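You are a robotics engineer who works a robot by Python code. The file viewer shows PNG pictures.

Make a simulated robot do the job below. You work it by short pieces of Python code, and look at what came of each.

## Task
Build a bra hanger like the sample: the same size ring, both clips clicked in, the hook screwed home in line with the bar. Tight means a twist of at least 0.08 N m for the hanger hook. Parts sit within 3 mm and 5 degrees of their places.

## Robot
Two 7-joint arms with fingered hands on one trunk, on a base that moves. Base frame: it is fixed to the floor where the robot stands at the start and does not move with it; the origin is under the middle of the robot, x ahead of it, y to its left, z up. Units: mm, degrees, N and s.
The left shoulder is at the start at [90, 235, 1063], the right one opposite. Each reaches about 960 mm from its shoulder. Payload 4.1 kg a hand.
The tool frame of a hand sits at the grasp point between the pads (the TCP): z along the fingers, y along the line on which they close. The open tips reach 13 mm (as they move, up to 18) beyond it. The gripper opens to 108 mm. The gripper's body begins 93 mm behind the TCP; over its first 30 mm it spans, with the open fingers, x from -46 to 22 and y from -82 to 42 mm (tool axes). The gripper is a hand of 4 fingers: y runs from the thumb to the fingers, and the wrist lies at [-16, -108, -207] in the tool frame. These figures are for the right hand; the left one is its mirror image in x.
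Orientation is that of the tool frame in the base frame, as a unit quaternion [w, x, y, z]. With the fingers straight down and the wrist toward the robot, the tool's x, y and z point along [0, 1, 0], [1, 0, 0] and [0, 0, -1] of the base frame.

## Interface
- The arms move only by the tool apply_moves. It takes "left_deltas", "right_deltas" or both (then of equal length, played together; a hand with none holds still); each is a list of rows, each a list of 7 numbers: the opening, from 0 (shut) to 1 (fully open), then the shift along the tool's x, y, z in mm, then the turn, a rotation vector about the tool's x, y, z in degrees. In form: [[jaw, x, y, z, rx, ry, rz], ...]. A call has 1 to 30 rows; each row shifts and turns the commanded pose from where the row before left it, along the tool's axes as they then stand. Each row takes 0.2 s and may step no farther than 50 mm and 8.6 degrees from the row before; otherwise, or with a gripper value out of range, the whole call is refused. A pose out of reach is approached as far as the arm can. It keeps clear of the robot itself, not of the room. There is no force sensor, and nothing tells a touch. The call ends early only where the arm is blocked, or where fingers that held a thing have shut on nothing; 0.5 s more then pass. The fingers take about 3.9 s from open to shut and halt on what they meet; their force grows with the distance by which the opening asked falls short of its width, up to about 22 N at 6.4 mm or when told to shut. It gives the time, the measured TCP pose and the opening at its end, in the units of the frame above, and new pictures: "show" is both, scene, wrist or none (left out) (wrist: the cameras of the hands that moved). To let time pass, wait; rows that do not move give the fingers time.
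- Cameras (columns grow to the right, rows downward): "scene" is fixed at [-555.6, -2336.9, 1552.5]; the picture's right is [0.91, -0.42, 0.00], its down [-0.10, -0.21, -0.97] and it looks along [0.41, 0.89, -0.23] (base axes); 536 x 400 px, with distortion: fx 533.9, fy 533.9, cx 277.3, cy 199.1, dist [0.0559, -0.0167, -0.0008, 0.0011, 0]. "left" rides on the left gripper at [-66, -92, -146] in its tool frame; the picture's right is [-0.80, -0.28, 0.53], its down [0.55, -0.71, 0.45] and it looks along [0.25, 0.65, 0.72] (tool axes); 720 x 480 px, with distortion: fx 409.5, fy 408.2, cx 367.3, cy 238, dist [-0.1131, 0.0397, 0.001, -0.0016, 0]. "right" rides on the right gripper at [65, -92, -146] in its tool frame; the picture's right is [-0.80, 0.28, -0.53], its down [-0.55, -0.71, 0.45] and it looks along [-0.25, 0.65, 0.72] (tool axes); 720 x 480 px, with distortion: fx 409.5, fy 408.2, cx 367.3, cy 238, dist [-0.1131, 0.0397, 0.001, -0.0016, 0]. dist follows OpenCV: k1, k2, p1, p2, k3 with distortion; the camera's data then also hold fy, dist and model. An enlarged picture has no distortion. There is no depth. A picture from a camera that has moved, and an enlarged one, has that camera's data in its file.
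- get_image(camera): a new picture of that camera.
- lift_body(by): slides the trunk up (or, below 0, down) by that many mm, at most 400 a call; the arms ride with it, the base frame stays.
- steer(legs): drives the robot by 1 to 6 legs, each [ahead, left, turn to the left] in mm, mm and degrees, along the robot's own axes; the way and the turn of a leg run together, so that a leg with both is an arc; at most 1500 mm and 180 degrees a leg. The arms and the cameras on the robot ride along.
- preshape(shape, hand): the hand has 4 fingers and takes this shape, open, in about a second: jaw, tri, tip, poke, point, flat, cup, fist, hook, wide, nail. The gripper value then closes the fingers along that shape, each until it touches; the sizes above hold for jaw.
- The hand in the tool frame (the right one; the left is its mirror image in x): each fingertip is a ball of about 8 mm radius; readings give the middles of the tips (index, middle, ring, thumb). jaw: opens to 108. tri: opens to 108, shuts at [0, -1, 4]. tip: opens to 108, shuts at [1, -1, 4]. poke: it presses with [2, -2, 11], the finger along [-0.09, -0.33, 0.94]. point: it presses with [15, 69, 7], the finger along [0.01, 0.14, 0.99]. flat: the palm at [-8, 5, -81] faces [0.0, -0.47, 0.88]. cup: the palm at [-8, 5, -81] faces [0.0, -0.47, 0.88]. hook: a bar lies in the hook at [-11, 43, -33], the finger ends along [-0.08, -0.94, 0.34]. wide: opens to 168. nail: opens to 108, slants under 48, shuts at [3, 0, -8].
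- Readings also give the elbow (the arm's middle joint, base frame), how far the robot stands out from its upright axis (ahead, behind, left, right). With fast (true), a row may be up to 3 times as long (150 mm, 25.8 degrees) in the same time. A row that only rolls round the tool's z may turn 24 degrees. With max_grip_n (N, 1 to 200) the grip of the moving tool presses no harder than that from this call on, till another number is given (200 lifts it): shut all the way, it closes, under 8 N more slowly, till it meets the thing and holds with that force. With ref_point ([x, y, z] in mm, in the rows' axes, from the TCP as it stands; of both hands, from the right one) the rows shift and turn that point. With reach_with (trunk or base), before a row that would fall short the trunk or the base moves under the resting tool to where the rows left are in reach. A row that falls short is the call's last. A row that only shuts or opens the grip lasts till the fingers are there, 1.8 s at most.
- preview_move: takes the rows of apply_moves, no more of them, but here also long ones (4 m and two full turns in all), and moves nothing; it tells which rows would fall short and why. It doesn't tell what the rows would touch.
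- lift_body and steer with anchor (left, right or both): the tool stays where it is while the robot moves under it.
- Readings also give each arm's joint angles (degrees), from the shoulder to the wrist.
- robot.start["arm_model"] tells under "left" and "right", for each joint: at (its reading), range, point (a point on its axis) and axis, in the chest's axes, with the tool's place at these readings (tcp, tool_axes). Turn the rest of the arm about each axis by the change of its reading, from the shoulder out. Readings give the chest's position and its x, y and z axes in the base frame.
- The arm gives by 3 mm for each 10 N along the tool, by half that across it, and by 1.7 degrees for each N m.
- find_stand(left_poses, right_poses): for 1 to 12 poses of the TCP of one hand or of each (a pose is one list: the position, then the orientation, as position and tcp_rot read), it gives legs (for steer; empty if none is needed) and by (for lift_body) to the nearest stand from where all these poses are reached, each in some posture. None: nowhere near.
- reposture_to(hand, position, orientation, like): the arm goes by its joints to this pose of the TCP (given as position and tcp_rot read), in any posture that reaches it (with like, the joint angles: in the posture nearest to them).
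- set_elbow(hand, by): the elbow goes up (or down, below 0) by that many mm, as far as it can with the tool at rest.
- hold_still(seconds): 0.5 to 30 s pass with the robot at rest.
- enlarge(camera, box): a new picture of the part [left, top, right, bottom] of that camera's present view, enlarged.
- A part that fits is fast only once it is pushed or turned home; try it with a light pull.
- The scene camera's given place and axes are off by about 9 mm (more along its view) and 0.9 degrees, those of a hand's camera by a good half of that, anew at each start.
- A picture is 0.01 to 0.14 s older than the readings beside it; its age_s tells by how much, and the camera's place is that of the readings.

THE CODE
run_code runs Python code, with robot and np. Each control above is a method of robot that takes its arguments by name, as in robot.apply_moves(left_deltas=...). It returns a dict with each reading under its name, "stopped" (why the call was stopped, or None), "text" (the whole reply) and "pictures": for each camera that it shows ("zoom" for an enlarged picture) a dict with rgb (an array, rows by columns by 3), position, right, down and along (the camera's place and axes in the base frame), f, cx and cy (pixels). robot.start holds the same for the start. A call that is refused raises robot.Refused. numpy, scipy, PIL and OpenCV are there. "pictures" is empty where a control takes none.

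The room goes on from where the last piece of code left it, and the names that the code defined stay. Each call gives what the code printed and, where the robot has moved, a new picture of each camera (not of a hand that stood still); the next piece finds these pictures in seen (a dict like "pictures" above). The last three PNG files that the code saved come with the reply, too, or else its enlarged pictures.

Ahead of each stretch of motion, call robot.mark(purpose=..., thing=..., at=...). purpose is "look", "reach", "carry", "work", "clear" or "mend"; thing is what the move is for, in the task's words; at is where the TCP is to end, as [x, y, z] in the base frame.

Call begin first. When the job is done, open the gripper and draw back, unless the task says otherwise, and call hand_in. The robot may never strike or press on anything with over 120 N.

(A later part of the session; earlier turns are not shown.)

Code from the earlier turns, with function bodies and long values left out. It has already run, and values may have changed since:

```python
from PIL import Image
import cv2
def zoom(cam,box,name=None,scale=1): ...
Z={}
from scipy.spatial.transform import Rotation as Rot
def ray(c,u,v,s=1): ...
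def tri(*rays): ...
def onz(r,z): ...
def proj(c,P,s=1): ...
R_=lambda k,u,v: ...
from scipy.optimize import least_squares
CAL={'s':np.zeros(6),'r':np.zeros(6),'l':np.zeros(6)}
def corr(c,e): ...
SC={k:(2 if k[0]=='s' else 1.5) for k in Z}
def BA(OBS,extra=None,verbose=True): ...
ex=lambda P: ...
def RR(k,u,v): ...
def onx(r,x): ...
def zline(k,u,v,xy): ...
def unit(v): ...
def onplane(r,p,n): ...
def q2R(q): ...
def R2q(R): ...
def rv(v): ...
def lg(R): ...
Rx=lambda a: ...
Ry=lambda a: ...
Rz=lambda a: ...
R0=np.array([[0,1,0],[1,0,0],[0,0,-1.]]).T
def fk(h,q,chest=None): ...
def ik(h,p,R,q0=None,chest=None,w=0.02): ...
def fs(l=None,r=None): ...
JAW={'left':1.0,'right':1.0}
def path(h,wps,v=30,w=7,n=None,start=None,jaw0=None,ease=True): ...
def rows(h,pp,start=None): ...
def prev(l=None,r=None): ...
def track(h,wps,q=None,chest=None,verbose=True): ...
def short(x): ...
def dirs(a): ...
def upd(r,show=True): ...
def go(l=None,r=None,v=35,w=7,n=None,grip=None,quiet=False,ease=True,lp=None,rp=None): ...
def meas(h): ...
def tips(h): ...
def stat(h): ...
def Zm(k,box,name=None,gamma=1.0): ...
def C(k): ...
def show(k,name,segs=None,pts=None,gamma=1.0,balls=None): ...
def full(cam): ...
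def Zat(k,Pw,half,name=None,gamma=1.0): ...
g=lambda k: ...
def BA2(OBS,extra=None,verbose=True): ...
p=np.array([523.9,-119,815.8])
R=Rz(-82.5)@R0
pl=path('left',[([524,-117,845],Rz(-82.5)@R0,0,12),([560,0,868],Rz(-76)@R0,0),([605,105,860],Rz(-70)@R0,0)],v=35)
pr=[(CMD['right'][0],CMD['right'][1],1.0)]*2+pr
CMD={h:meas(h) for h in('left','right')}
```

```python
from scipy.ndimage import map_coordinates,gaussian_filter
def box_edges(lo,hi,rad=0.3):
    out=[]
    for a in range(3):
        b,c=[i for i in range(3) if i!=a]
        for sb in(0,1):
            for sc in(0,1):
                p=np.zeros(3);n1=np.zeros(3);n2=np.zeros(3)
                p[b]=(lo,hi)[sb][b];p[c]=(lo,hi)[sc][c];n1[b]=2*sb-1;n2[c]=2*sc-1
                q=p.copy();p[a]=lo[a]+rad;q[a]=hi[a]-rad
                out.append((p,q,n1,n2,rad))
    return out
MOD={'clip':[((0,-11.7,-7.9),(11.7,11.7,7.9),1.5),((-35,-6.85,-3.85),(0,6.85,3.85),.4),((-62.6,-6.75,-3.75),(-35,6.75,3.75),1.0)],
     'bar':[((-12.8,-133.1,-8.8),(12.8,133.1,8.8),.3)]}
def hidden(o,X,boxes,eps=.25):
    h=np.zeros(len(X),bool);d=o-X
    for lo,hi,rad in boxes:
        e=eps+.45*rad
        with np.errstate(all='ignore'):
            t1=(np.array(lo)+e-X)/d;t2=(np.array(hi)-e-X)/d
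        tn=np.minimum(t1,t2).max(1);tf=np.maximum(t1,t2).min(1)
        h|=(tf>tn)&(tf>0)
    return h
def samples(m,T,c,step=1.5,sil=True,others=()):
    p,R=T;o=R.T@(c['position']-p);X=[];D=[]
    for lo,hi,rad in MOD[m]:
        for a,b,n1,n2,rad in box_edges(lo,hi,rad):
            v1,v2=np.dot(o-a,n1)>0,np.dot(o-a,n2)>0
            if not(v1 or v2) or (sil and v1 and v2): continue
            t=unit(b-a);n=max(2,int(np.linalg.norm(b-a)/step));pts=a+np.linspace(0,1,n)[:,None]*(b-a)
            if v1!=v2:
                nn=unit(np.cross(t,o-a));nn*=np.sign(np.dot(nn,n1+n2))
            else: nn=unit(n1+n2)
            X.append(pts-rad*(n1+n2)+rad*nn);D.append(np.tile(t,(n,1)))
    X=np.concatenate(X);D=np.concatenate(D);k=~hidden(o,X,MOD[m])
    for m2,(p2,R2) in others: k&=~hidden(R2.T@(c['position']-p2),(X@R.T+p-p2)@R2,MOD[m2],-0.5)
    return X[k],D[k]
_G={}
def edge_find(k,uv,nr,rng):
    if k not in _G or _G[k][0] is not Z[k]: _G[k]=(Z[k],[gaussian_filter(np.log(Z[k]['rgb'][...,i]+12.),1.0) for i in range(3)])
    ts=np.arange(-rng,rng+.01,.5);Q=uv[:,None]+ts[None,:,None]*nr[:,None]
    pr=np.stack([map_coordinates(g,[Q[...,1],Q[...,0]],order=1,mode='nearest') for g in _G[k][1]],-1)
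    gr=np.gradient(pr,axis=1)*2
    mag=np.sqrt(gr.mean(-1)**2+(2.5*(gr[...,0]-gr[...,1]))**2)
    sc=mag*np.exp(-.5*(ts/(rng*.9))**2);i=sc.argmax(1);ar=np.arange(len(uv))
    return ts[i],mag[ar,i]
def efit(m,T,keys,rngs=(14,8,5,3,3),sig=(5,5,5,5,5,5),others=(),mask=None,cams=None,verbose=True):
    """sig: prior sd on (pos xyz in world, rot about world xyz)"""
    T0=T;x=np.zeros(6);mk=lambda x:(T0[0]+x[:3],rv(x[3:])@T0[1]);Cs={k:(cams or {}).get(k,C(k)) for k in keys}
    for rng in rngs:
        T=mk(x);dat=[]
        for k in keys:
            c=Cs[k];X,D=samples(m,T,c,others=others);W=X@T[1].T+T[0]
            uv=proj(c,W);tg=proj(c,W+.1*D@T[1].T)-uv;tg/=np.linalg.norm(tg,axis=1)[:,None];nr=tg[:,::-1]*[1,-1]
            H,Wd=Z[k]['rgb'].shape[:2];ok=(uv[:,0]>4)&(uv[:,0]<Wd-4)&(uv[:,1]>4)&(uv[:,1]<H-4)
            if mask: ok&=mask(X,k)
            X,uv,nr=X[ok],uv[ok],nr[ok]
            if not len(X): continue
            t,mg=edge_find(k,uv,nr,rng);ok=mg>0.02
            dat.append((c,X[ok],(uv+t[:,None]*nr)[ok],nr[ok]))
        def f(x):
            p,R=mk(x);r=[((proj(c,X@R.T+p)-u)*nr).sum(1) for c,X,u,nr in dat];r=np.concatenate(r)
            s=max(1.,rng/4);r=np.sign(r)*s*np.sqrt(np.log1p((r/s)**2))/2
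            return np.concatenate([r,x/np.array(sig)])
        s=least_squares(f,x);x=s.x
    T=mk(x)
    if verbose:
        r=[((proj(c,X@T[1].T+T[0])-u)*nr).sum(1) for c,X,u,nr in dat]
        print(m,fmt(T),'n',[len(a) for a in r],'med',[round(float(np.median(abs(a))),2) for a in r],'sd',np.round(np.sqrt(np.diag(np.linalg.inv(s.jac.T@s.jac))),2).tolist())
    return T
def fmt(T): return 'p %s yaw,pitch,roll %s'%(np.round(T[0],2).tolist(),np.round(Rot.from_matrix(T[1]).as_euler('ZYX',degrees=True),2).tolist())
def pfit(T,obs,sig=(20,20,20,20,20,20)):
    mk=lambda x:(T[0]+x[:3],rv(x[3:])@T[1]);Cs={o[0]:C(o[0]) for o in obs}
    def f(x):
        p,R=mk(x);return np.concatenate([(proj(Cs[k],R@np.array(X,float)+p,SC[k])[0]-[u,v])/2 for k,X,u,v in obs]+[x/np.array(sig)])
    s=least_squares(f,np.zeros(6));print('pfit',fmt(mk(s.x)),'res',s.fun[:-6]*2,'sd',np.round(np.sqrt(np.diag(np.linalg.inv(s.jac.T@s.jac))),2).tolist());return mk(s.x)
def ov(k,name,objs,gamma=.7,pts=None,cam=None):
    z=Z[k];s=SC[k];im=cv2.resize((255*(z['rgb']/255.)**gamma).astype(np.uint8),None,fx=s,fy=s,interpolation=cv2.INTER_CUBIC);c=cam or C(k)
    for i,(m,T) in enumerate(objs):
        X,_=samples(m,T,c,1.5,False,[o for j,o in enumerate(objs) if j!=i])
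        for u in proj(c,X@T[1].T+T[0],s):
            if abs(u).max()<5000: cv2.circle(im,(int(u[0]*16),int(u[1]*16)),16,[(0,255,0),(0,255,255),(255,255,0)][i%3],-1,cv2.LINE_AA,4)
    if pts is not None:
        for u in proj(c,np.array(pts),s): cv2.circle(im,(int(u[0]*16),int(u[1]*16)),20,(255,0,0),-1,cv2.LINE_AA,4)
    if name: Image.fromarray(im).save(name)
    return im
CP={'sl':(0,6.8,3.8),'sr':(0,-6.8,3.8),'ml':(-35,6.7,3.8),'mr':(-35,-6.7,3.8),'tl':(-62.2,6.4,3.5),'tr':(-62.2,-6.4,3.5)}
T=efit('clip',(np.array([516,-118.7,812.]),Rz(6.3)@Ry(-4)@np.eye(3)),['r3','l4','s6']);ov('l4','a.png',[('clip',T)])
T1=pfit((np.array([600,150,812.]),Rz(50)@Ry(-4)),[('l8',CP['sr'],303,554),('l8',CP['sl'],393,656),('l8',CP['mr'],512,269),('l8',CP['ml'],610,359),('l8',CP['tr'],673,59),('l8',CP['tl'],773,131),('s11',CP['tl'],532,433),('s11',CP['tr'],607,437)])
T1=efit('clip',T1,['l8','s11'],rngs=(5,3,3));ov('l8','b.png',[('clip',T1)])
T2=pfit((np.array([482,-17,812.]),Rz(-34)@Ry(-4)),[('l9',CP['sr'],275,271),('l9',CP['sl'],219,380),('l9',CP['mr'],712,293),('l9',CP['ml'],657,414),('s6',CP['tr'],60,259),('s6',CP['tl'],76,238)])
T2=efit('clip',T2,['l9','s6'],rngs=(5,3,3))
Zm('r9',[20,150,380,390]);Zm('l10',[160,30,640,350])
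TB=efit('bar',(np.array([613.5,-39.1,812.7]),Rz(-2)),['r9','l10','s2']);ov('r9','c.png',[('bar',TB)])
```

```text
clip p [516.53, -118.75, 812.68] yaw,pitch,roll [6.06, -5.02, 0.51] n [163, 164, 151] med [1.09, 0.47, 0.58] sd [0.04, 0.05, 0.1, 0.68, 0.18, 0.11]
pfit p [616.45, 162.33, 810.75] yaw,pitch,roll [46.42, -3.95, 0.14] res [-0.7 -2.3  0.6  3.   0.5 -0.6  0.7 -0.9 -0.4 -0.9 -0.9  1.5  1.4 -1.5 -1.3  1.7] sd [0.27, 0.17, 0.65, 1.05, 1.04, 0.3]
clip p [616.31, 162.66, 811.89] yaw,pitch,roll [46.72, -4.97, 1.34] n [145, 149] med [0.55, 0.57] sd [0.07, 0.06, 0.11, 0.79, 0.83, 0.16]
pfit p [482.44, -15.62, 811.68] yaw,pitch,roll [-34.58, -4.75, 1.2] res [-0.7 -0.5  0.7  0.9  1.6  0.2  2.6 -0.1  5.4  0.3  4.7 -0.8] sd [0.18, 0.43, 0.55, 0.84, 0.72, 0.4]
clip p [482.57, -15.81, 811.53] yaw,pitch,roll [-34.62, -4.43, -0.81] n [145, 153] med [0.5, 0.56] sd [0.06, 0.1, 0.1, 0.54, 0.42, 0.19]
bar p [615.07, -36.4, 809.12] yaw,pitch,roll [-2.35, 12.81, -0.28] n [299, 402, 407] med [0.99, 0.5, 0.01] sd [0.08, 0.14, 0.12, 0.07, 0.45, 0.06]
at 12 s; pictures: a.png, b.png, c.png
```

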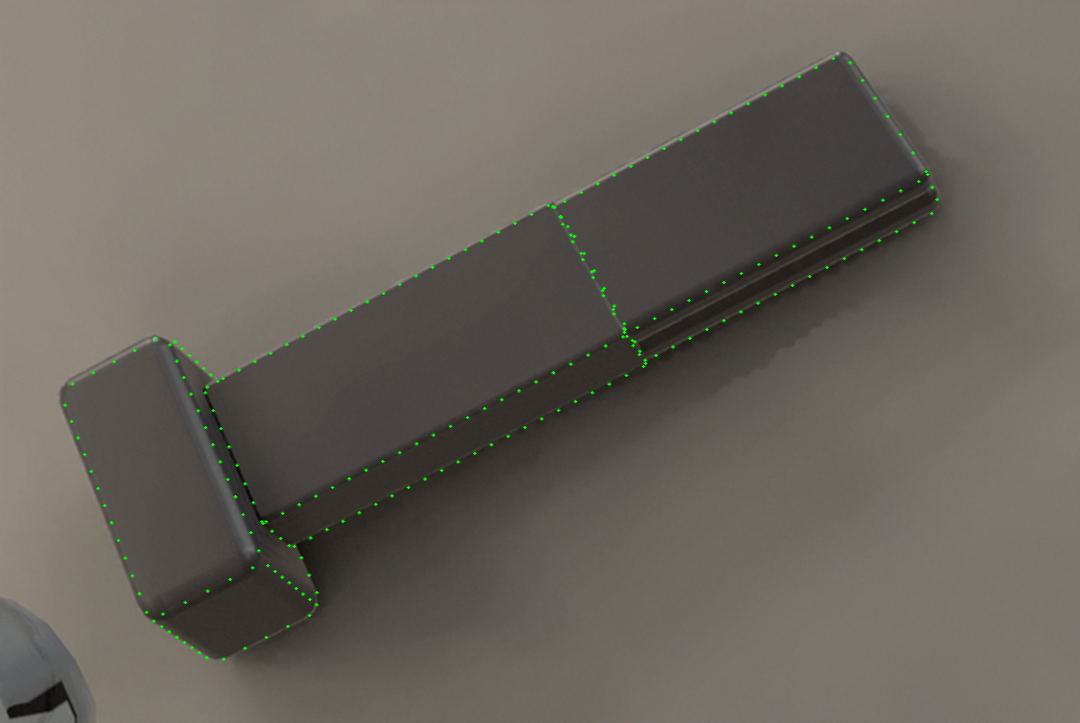

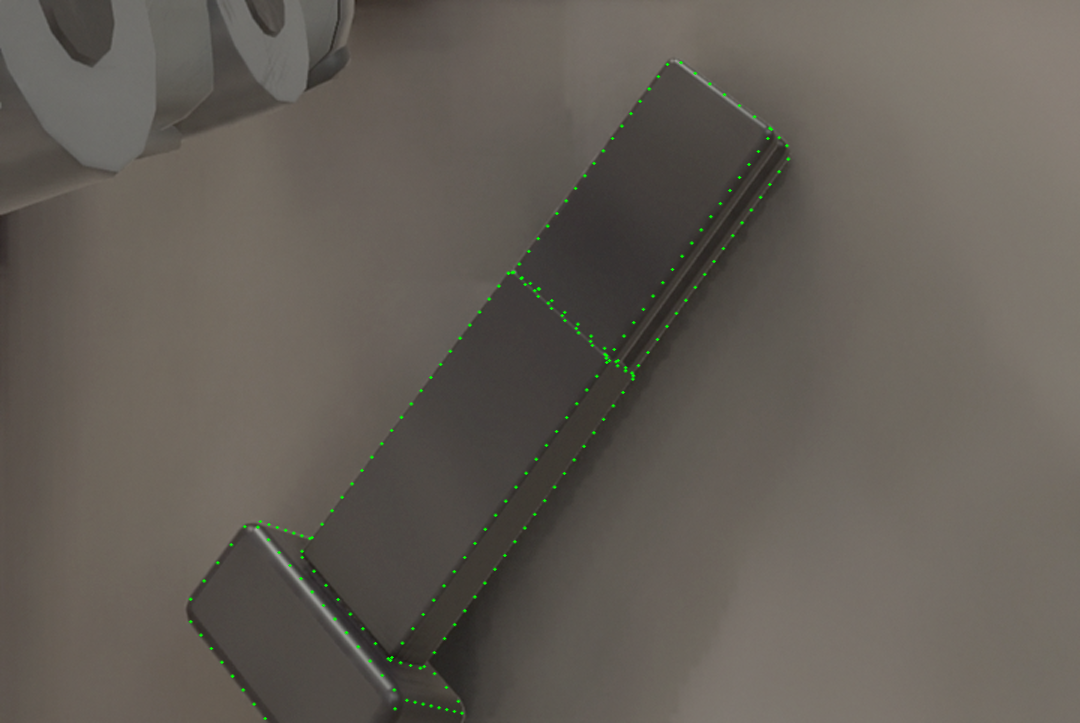

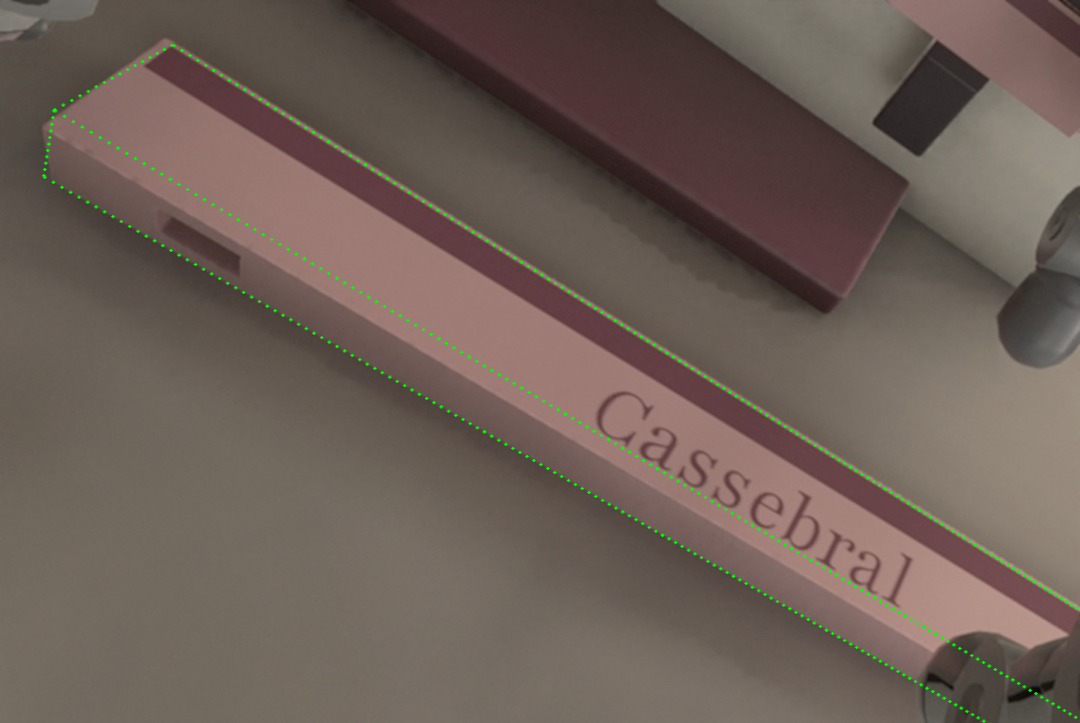

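```python
robot.mark(purpose='mend',thing='first clip',at=[607,153,816])
RL=Rz(-42)@R0@Rx(-3);RRt=Rz(-2)@R0@Rx(-2.5)
go(l=[([607,151,838],RL,0.25),([607.2,153,816],RL,0.25,9)],r=[([613,-38,845],RRt,0.40),([613.3,-37,817.5],RRt,0.38,10)],v=20)
Zat('l11',[600,145,812],120);ov('l11','a.png',[('clip',T1)])
Zat('s12',[595,140,820],16);show('s12','b.png',gamma=.8,balls=tips('left')[[0,3]])
Zat('s13',[613,-40,825],16);show('s13','c.png',gamma=.8,balls=tips('right')[[0,3]])
```

```text
t 14.6 left pos [608.  151.2 815.4] err [ 0.8 -1.8 -0.6] rot err [0.11, 0.0, -0.1] w 29.6 
  q [44.8, 53.9, -41.5, 124.6, 56.3, -70.0, 27.4] elbow [326.3, 503.0, 917.4] chest [4.4, -0.3, 1049.1] 
  tips [[-1.0, 21.0, 3.4], [9.6, -3.8, -51.2], [27.1, -7.3, -59.1], [1.4, -22.4, 2.9]]
t 14.6 right pos [614.8 -38.5 820.2] err [ 1.5 -1.5  2.7] rot err [-0.11, 0.23, -0.19] w 42.6 
  q [75.6, 41.1, -63.4, 106.0, -132.8, 88.7, -101.4] elbow [444.7, -380.1, 1030.6] chest [4.4, -0.3, 1049.1] 
  tips [[9.4, 27.8, 4.0], [-10.0, 28.0, 3.4], [-27.0, 29.2, 0.1], [-1.4, -28.8, 3.0]]
at 15 s; pictures: scene, right, left, a.png, b.png, c.png
```

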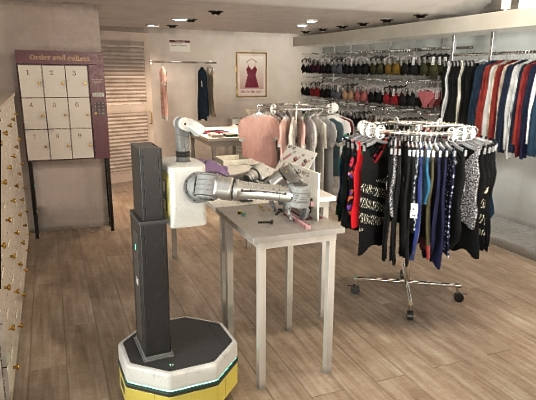

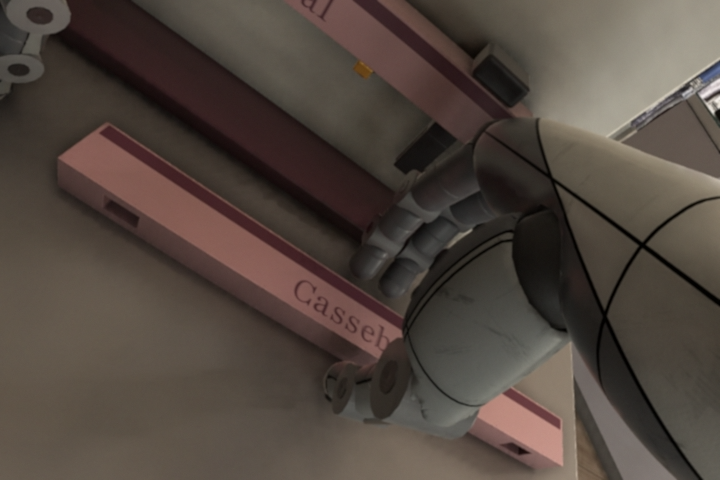

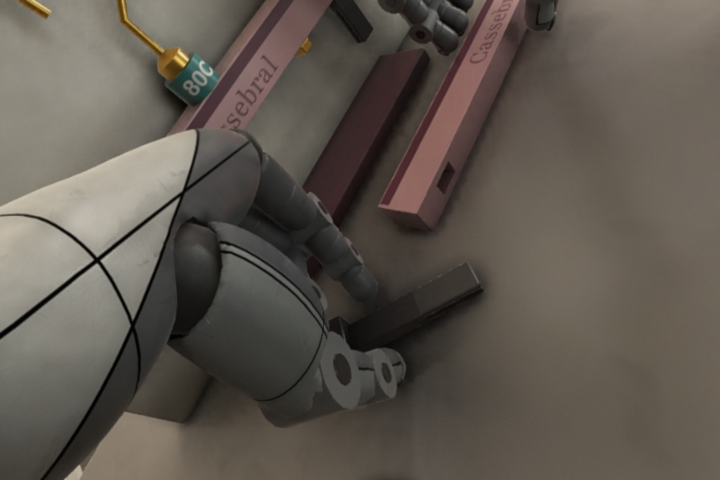

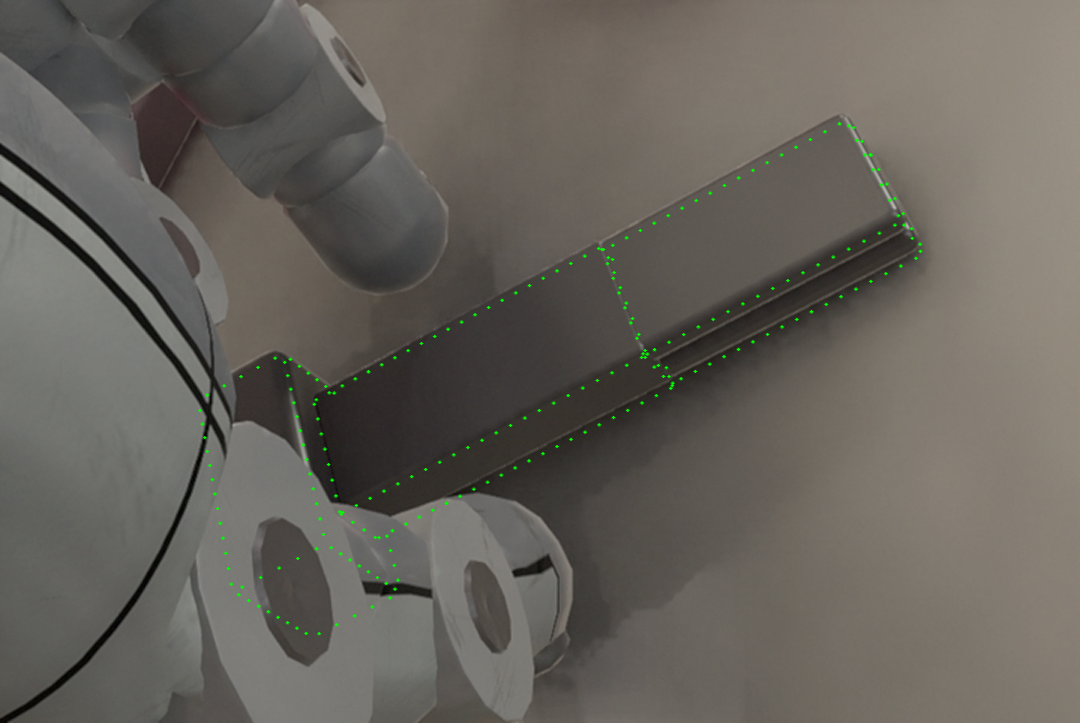

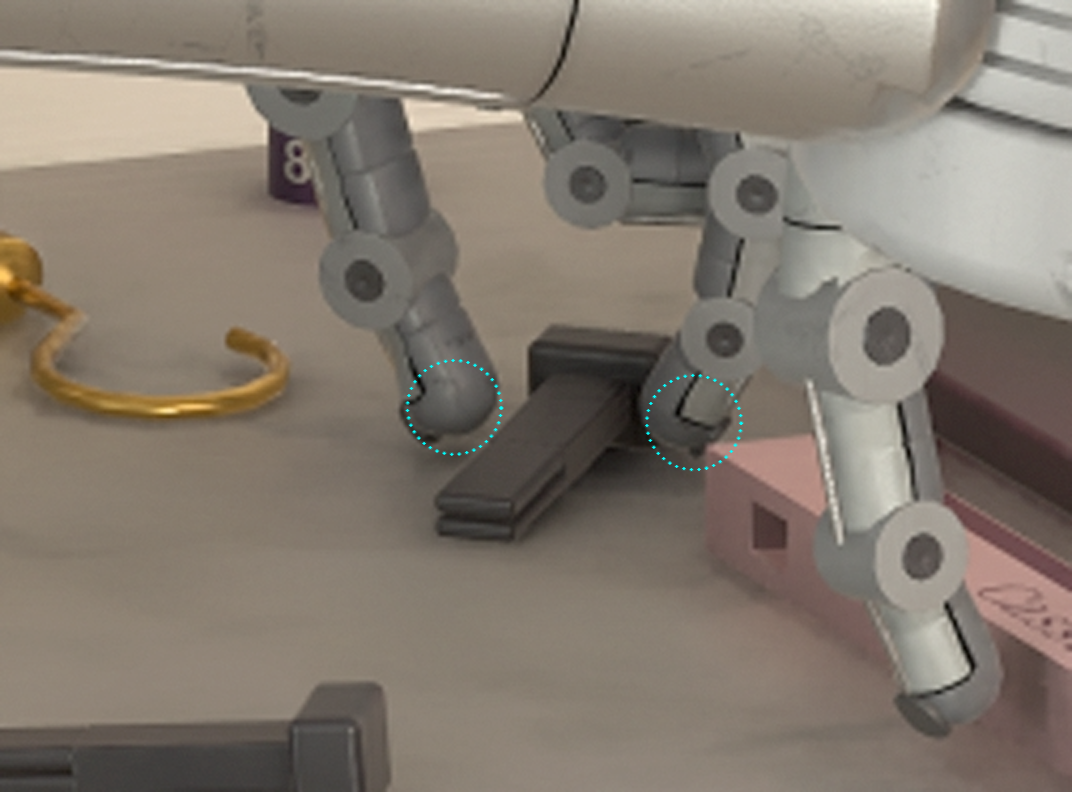

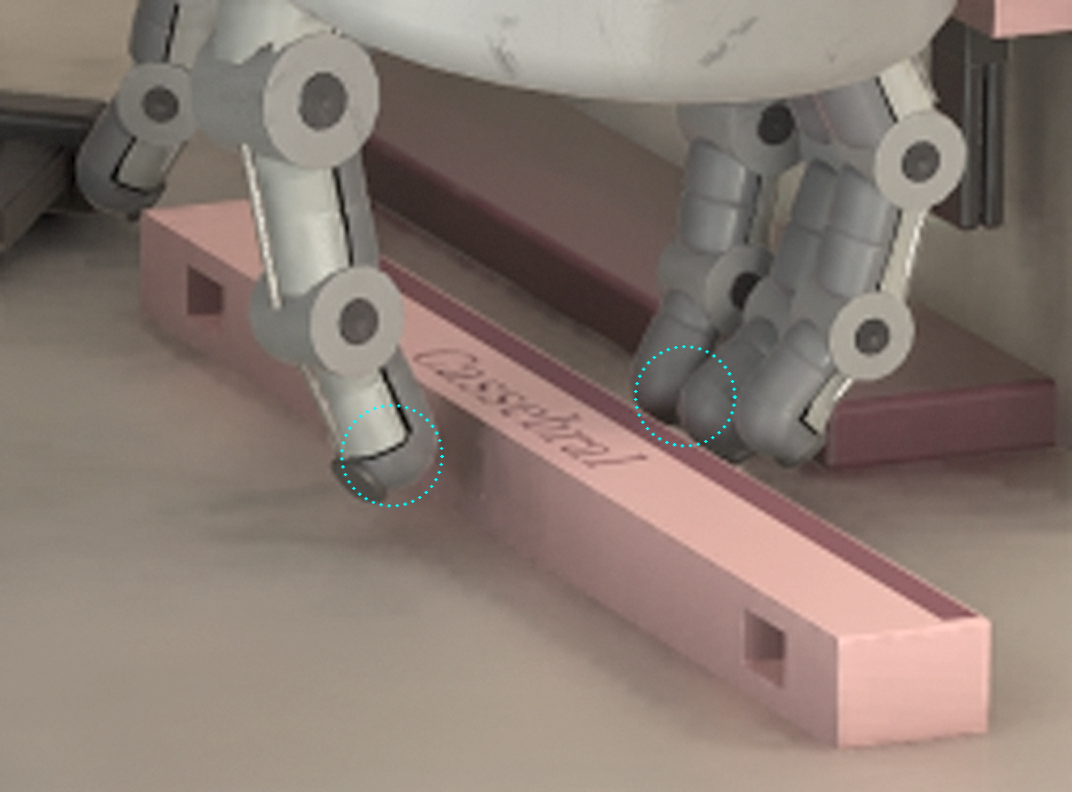

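```python
p=np.array([607.0,153.3,813.7]);pr_=np.array([612,-37,813.2])
go(lp=[(p,RL,0.22),(p,RL,0.17),(p,RL,0.0)],rp=[(pr_,RRt,0.33),(pr_,RRt,0.28),(pr_,RRt,0.28)],grip=5)
Zat('l12',[600,145,812],120);ov('l12','a.png',[('clip',T1)])
Zat('s14',[595,140,820],16);show('s14','b.png',gamma=.8)
Zat('s15',[613,-40,825],16);show('s15','c.png',gamma=.8)
```

```text
t 16.7 left pos [607.8 152.  815. ] err [ 0.8 -1.3  1.3] rot err [0.11, 0.0, -0.1] w 8.9 
  q [44.6, 53.9, -41.5, 124.7, 56.1, -69.9, 27.4] elbow [328.4, 499.7, 919.5] chest [4.5, -0.2, 1049.1] 
  tips [[-0.9, 13.4, 4.2], [9.7, -4.4, -55.1], [26.9, -7.1, -63.5], [-0.2, -12.0, 3.2]]
t 16.7 right pos [611.9 -37.3 815.3] err [-0.1 -0.3  2.1] rot err [-0.11, 0.23, -0.19] w 30.2 
  q [75.4, 41.0, -63.7, 106.2, -133.2, 88.6, -101.1] elbow [446.2, -379.7, 1026.1] chest [4.5, -0.2, 1049.1] 
  tips [[8.7, 22.1, 4.3], [-9.8, 22.9, 3.5], [-27.1, 23.4, 0.3], [-0.6, -23.4, 3.2]]
at 17 s; pictures: scene, right, left, a.png, b.png, c.png
```

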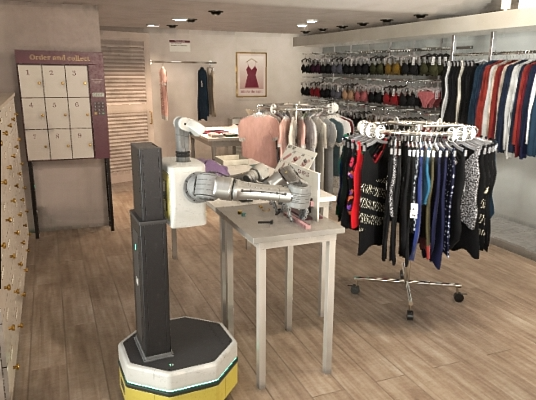

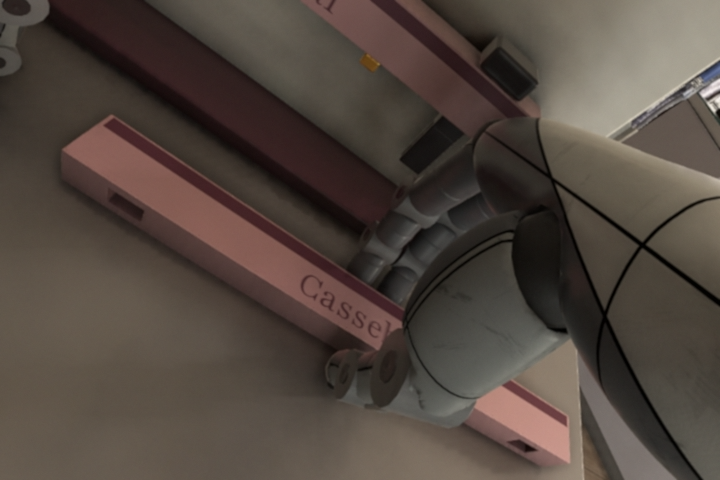

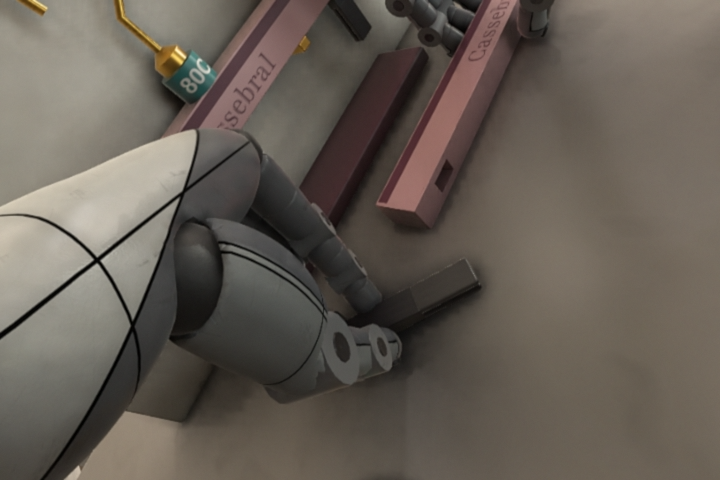

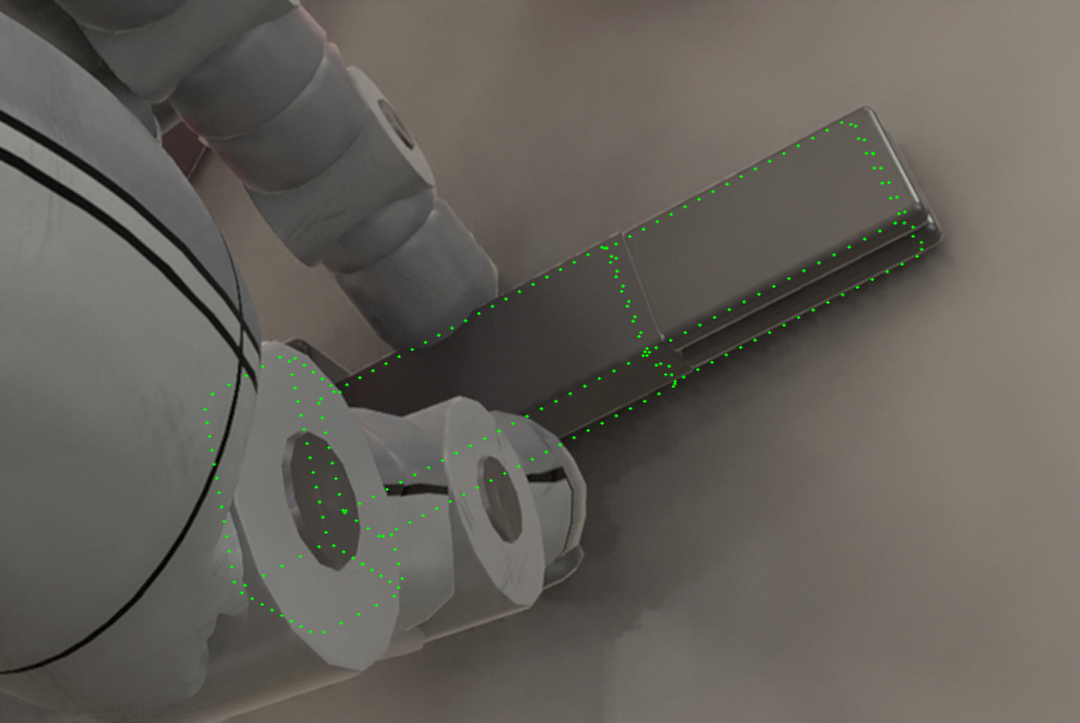

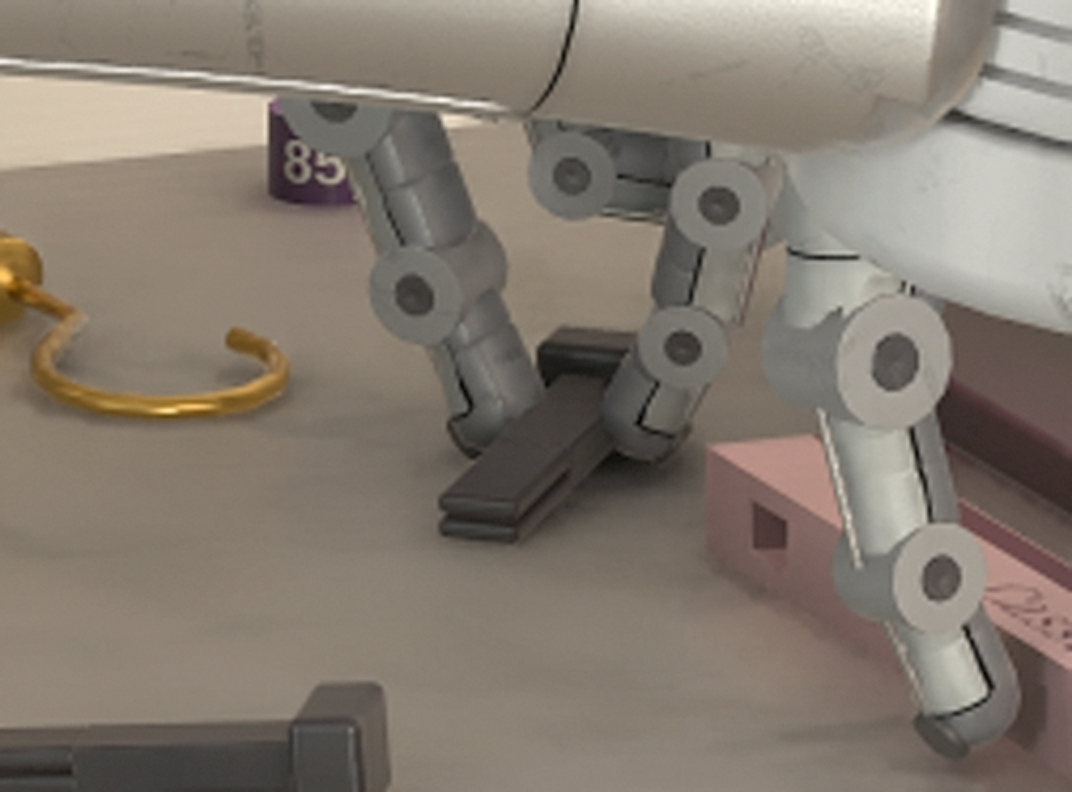

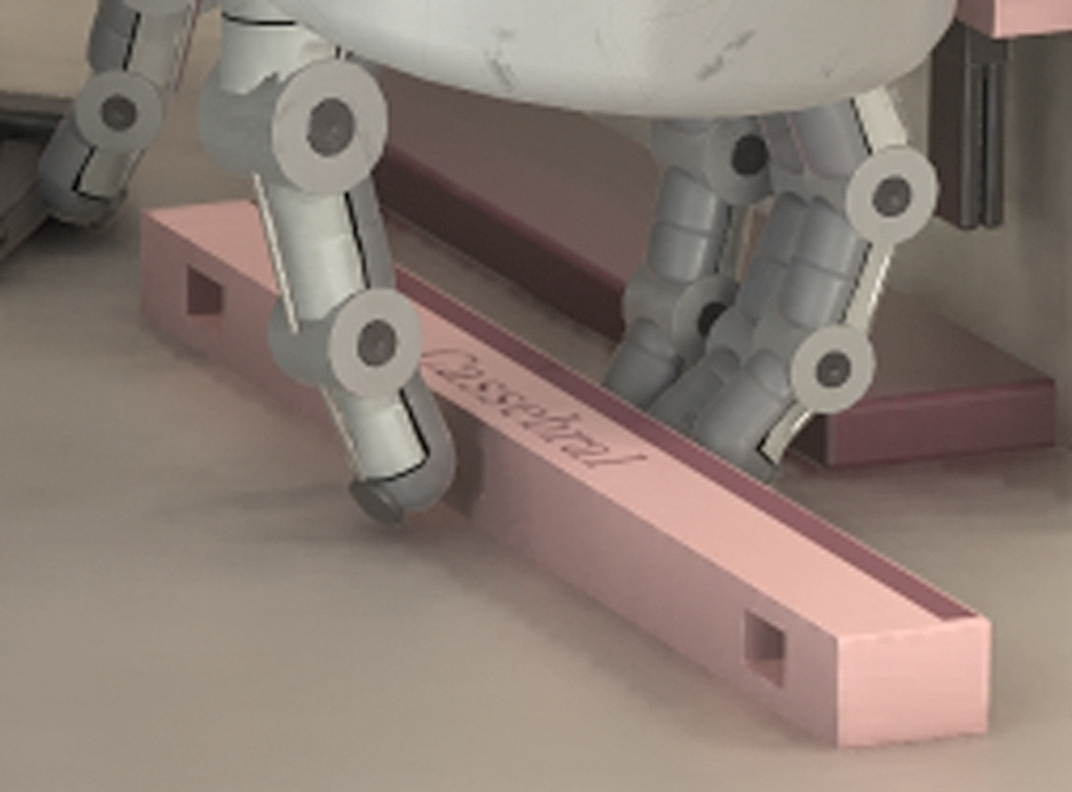

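```python
robot.mark(purpose='reach',thing='bar',at=[612,-37,812])
pr_=np.array([612,-37,811.3])
go(rp=[(pr_,RRt,0.26),(pr_,RRt,0.0)],grip=14)
def carry(h,Tnow,Tnew,base=None):
    p,R=base or CMD[h];D=Tnew[1]@Tnow[1].T
    return Tnew[0]+D@(p-Tnow[0]),D@R
TB0=(np.array([613.5,-39.1,812.6]),Rz(-2));TB=(np.array([565,-35,812.6]),Rz(22))
T1=(np.array([616.8,162,811.7]),Rz(46)@Ry(-4.6))
T1n=(TB[0]+TB[1]@[84,106.9,2.5],TB[1])
pr2,Rr2=carry('right',TB0,TB);pl2,Rl2=carry('left',T1,T1n)
print(pr2,pl2)
up=np.array([0,0,1.])
robot.mark(purpose='carry',thing='bar and first clip',at=pl2.tolist())
go(l=[(CMD['left'][0]+5*up,CMD['left'][1],0,4),(pl2+2*up,Rl2,0,12),(pl2,Rl2,0,3)],r=[(CMD['right'][0]+4*up,CMD['right'][1],0,3),(pr2+4*up,Rr2,0,10),(pr2,Rr2,0,3)],w=5)
Zat('l13',TB[0]+TB[1]@[25,107,0],130);ov('l13','a.png',[('clip',T1n),('bar',TB)])
Zat('r13',TB[0]+TB[1]@[25,107,0],110);ov('r13','b.png',[('clip',T1n),('bar',TB)])
Zat('s16',TB[0]+TB[1]@[25,107,0],16);ov('s16','c.png',[('clip',T1n),('bar',TB)])
```

```text
t 18.2 right pos [612.8 -36.8 813.4] err [0.8 0.2 2.1] rot err [-0.11, 0.23, -0.19] w 25.5 
  q [75.2, 40.9, -63.8, 106.2, -133.4, 88.5, -101.0] elbow [443.3, -377.1, 1029.3] chest [4.4, -0.2, 1049.1] 
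  tips [[9.8, 20.2, 3.7], [-9.7, 20.2, 2.4], [-26.7, 18.9, 0.5], [-0.2, -18.1, 1.9]]
[562.8 -33.7 811.3] [590.5  91.7 818.1]
t 20.5 left pos [590.5  89.  818.6] err [-0.  -2.7  0.5] rot err [0.29, 0.05, 0.02] w 9.3 
  q [51.5, 49.4, -42.9, 118.0, 77.6, -67.9, 4.4] elbow [364.8, 471.1, 926.5] chest [4.4, -0.5, 1048.7] 
  tips [[-1.0, 15.1, 5.1], [8.3, -2.4, -60.8], [27.3, -4.8, -69.0], [-0.8, -10.8, 3.0]]
t 20.5 right pos [563.9 -34.6 814.5] err [ 1.1 -0.9  3.2] rot err [-0.22, 0.31, 0.01] w 25.1 
  q [72.6, 47.9, -63.4, 115.1, -127.9, 74.6, -118.5] elbow [422.0, -426.8, 1032.6] chest [4.4, -0.5, 1048.7] 
  tips [[9.1, 18.8, 3.6], [-10.4, 19.3, 2.8], [-26.0, 17.8, -1.1], [-0.2, -18.1, 1.9]]
at 20 s; pictures: scene, right, left, a.png, b.png, c.png
```

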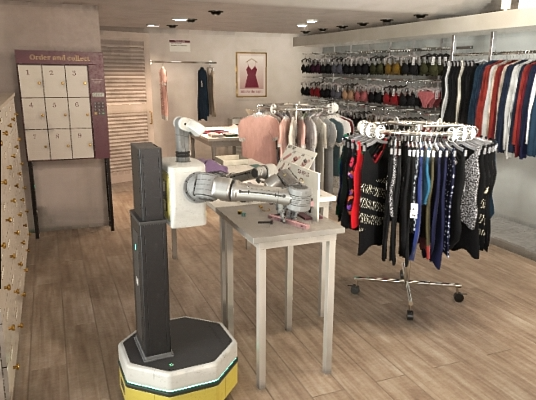

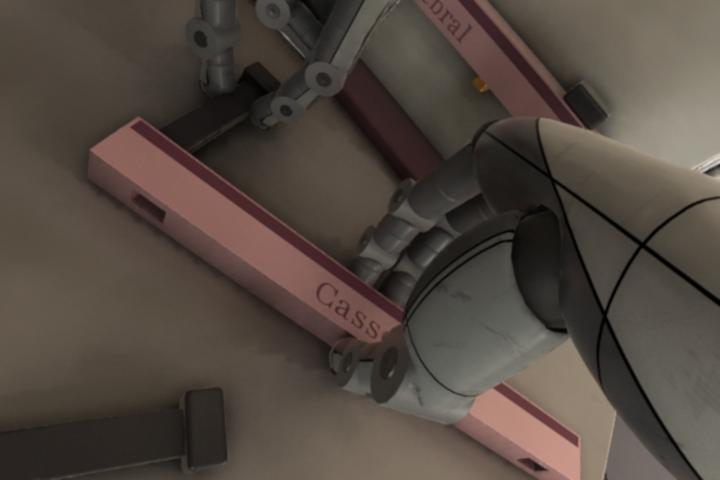

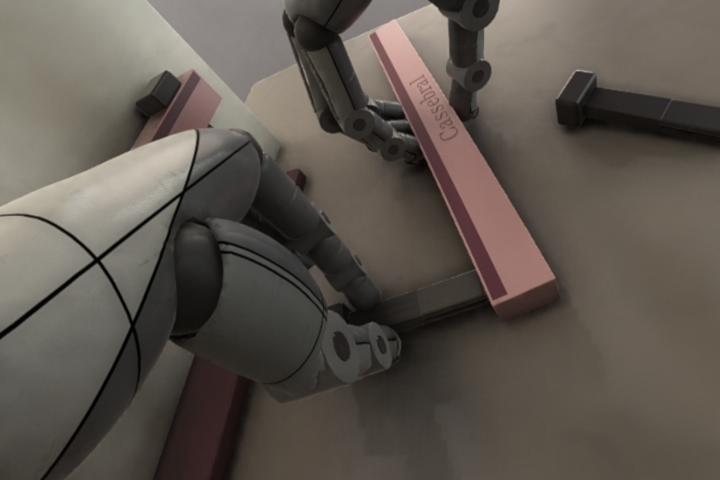

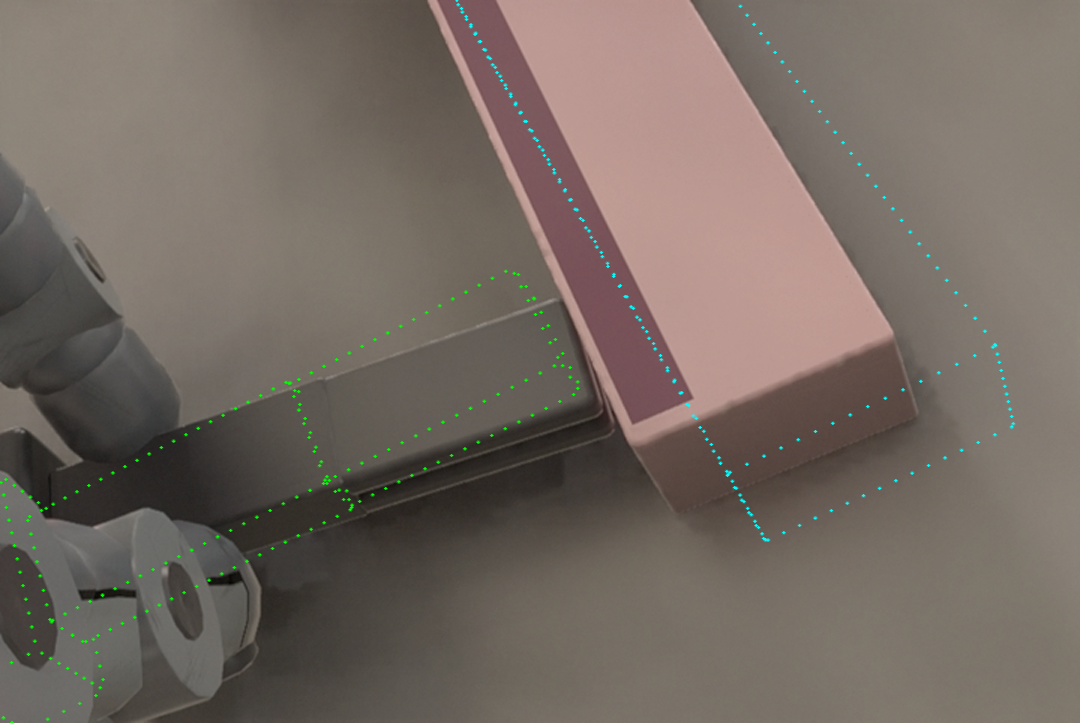

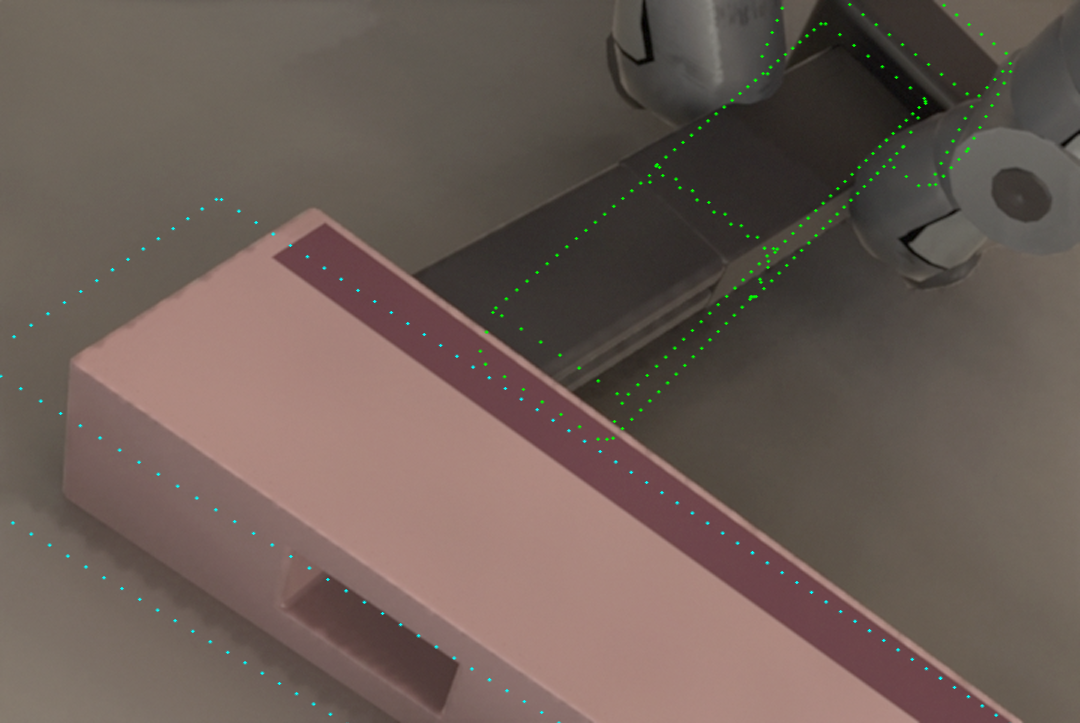

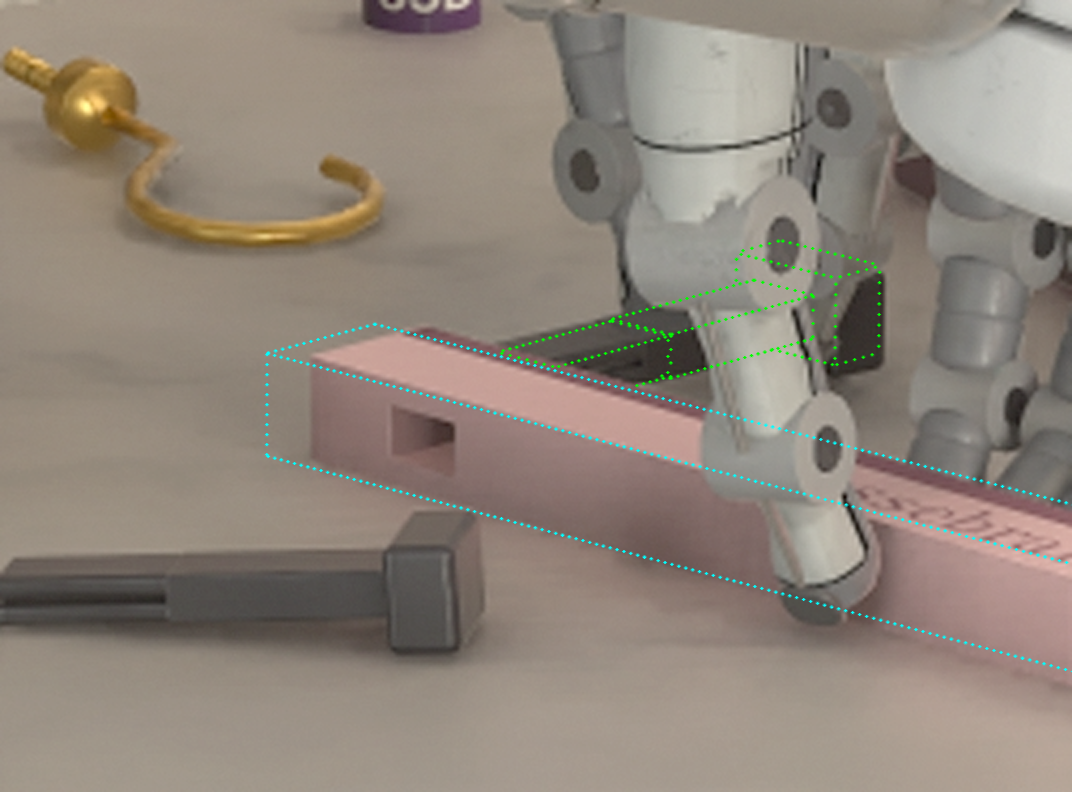

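```python
BP={'Ltf':(12.8,133.1,8.8),'Lbf':(-12.8,133.1,8.8),'Ltb':(12.8,133.1,-8.8),'Lbb':(-12.8,133.1,-8.8),
    'Rtf':(12.8,-133.1,8.8),'Rbf':(-12.8,-133.1,8.8),'Rtb':(12.8,-133.1,-8.8),'Rbb':(-12.8,-133.1,-8.8)}
CP.update({'mlb':(-35,6.7,-3.8),'mrb':(-35,-6.7,-3.8),'tlb':(-62.2,6.4,-3.5),'trb':(-62.2,-6.4,-3.5)})
def keep(k):
    cam={'s':'scene','l':'left','r':'right'}[k[0]];Z[k]=full(cam);SC[k]=1
CAMS={}
def jfit(Ts,obs,sigs=None,camsig=(1.2,1.2,1.2,.12,.12,.12)):
    """obs: (obj index,key,model point,u,v)"""
    keys=sorted(set(o[1] for o in obs));cams=sorted(set(k[0] for k in keys));n=len(Ts)
    sigs=sigs or [(20,)*6]*n
    mk=lambda x:[(T[0]+x[6*i:6*i+3],rv(x[6*i+3:6*i+6])@T[1]) for i,T in enumerate(Ts)]
    mc=lambda x:{k:corr(Z[k],CAL[k[0]]+x[6*n+6*cams.index(k[0]):][:6]) for k in keys}
    sg=np.concatenate([np.ravel(sigs)]+[(.7,.7,1,.001,.001,.1) if c=='s' else camsig for c in cams])
    pt=lambda X:np.array({**BP,**CP}[X] if isinstance(X,str) else X,float)
    def f(x):
        TT=mk(x);Cs=mc(x)
        return np.concatenate([(proj(Cs[k],TT[i][1]@pt(X)+TT[i][0],SC[k])[0]-[u,v])/(2 if SC[k]>1 else .8) for i,k,X,u,v in obs]+[x/sg])
    s=least_squares(f,np.zeros(len(sg)));TT=mk(s.x);CAMS.update(mc(s.x))
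    print('res',[(o[1],o[2],np.round(r*2,1).tolist()) for o,r in zip(obs,s.fun[:2*len(obs)].reshape(-1,2)) if abs(r).max()>1.3],'rms %.2f'%np.sqrt(np.mean(s.fun[:2*len(obs)]**2)))
    for T in TT: print(fmt(T))
    if n>1:
        cov=np.linalg.inv(s.jac.T@s.jac)
        for i in range(1,n):
            sm=[]
            for x in np.random.multivariate_normal(s.x,cov,60):
                t=mk(x);q=rel(t[0],t[i]);sm.append(np.concatenate([q[0],lg(q[1]@rel(TT[0],TT[i])[1].T)[::-1]]))
            print('rel',fmt(rel(TT[0],TT[i])),'sd',np.round(np.std(sm,0),2).tolist())
    return TT
def rel(A,B): return A[1].T@(B[0]-A[0]),A[1].T@B[1]
def comp(A,B): return A[0]+A[1]@np.array(B[0],float),A[1]@B[1]
keep('lf');keep('rf')
obsB=[(0,'l13','Ltf',632,443),(0,'l13','Lbf',893,332),(0,'l13','Ltb',679,514),(0,'l13','Lbb',918,414),(0,'r13','Ltf',314,205),(0,'r13','Lbf',70,360),(0,'r13','Lbb',63,494),(0,'s16','Lbf',312,356),(0,'s16','Ltf',423,326),(0,'s16','Lbb',312,458),(0,'lf','Rtf',369,34),(0,'lf','Rbf',395,19),(0,'rf','Rtf',580,436)]
obsC=[(1,'l13','sr',49,470),(1,'l13','mr',325,378),(1,'l13','ml',345,481),(1,'l13','tr',558,299),(1,'l13','tl',601,400),(1,'l13','mlb',367,516),(1,'l13','tlb',613,432),(1,'r13','sl',835,45),(1,'r13','ml',617,161),(1,'r13','mr',727,265)]
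TB,T1=jfit([TB,T1n],obsB+obsC)
T1e=efit('clip',T1,['l13','r13'],rngs=(4,3,3),sig=(1,1,1,2,2,2),others=[('bar',TB)],cams=CAMS,mask=lambda X,k:X[:,0]<-24)
print('edge',fmt(rel(TB,T1e)))
for k,n in(('l13','a.png'),('r13','b.png'),('s16','c.png')): ov(k,n,[('clip',T1),('bar',TB)],cam=CAMS[k])
for u,v in((288,547),(461,662),(441,715),(282,607)): print('slot',TB[1].T@(onplane(ray(CAMS['r13'],u,v,1.5),TB[0]-12.8*TB[1][:,0],TB[1][:,0])-TB[0]))
```

```text
res [('l13', 'Lbf', [3.0, 1.6]), ('l13', 'Ltb', [-4.2, -1.7]), ('lf', 'Rtf', [-2.9, 1.8]), ('l13', 'tr', [4.8, 0.4]), ('l13', 'tl', [-6.3, 0.5]), ('l13', 'mlb', [2.9, -3.2])] rms 0.96
p [564.89, -41.09, 812.64] yaw,pitch,roll [18.73, -0.67, -0.03]
p [600.56, 90.43, 815.49] yaw,pitch,roll [13.24, -1.51, 2.94]
rel p [76.04, 113.1, 2.02] yaw,pitch,roll [-5.49, -0.84, 2.91] sd [0.17, 0.2, 0.51, 0.23, 0.54, 1.11]
clip p [600.76, 90.27, 815.24] yaw,pitch,roll [12.8, -0.96, 2.15] n [59, 53] med [0.68, 0.48] sd [0.12, 0.16, 0.31, 1.47, 0.53, 0.22]
edge p [76.17, 112.88, 1.77] yaw,pitch,roll [-5.93, -0.29, 2.11]
slot [-12.8 114.5   4.2]
slot [-12.8  99.2   4.6]
slot [-12.8  99.2  -4.1]
slot [-12.8 113.9  -4. ]
at 20 s; pictures: a.png, b.png, c.png
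```

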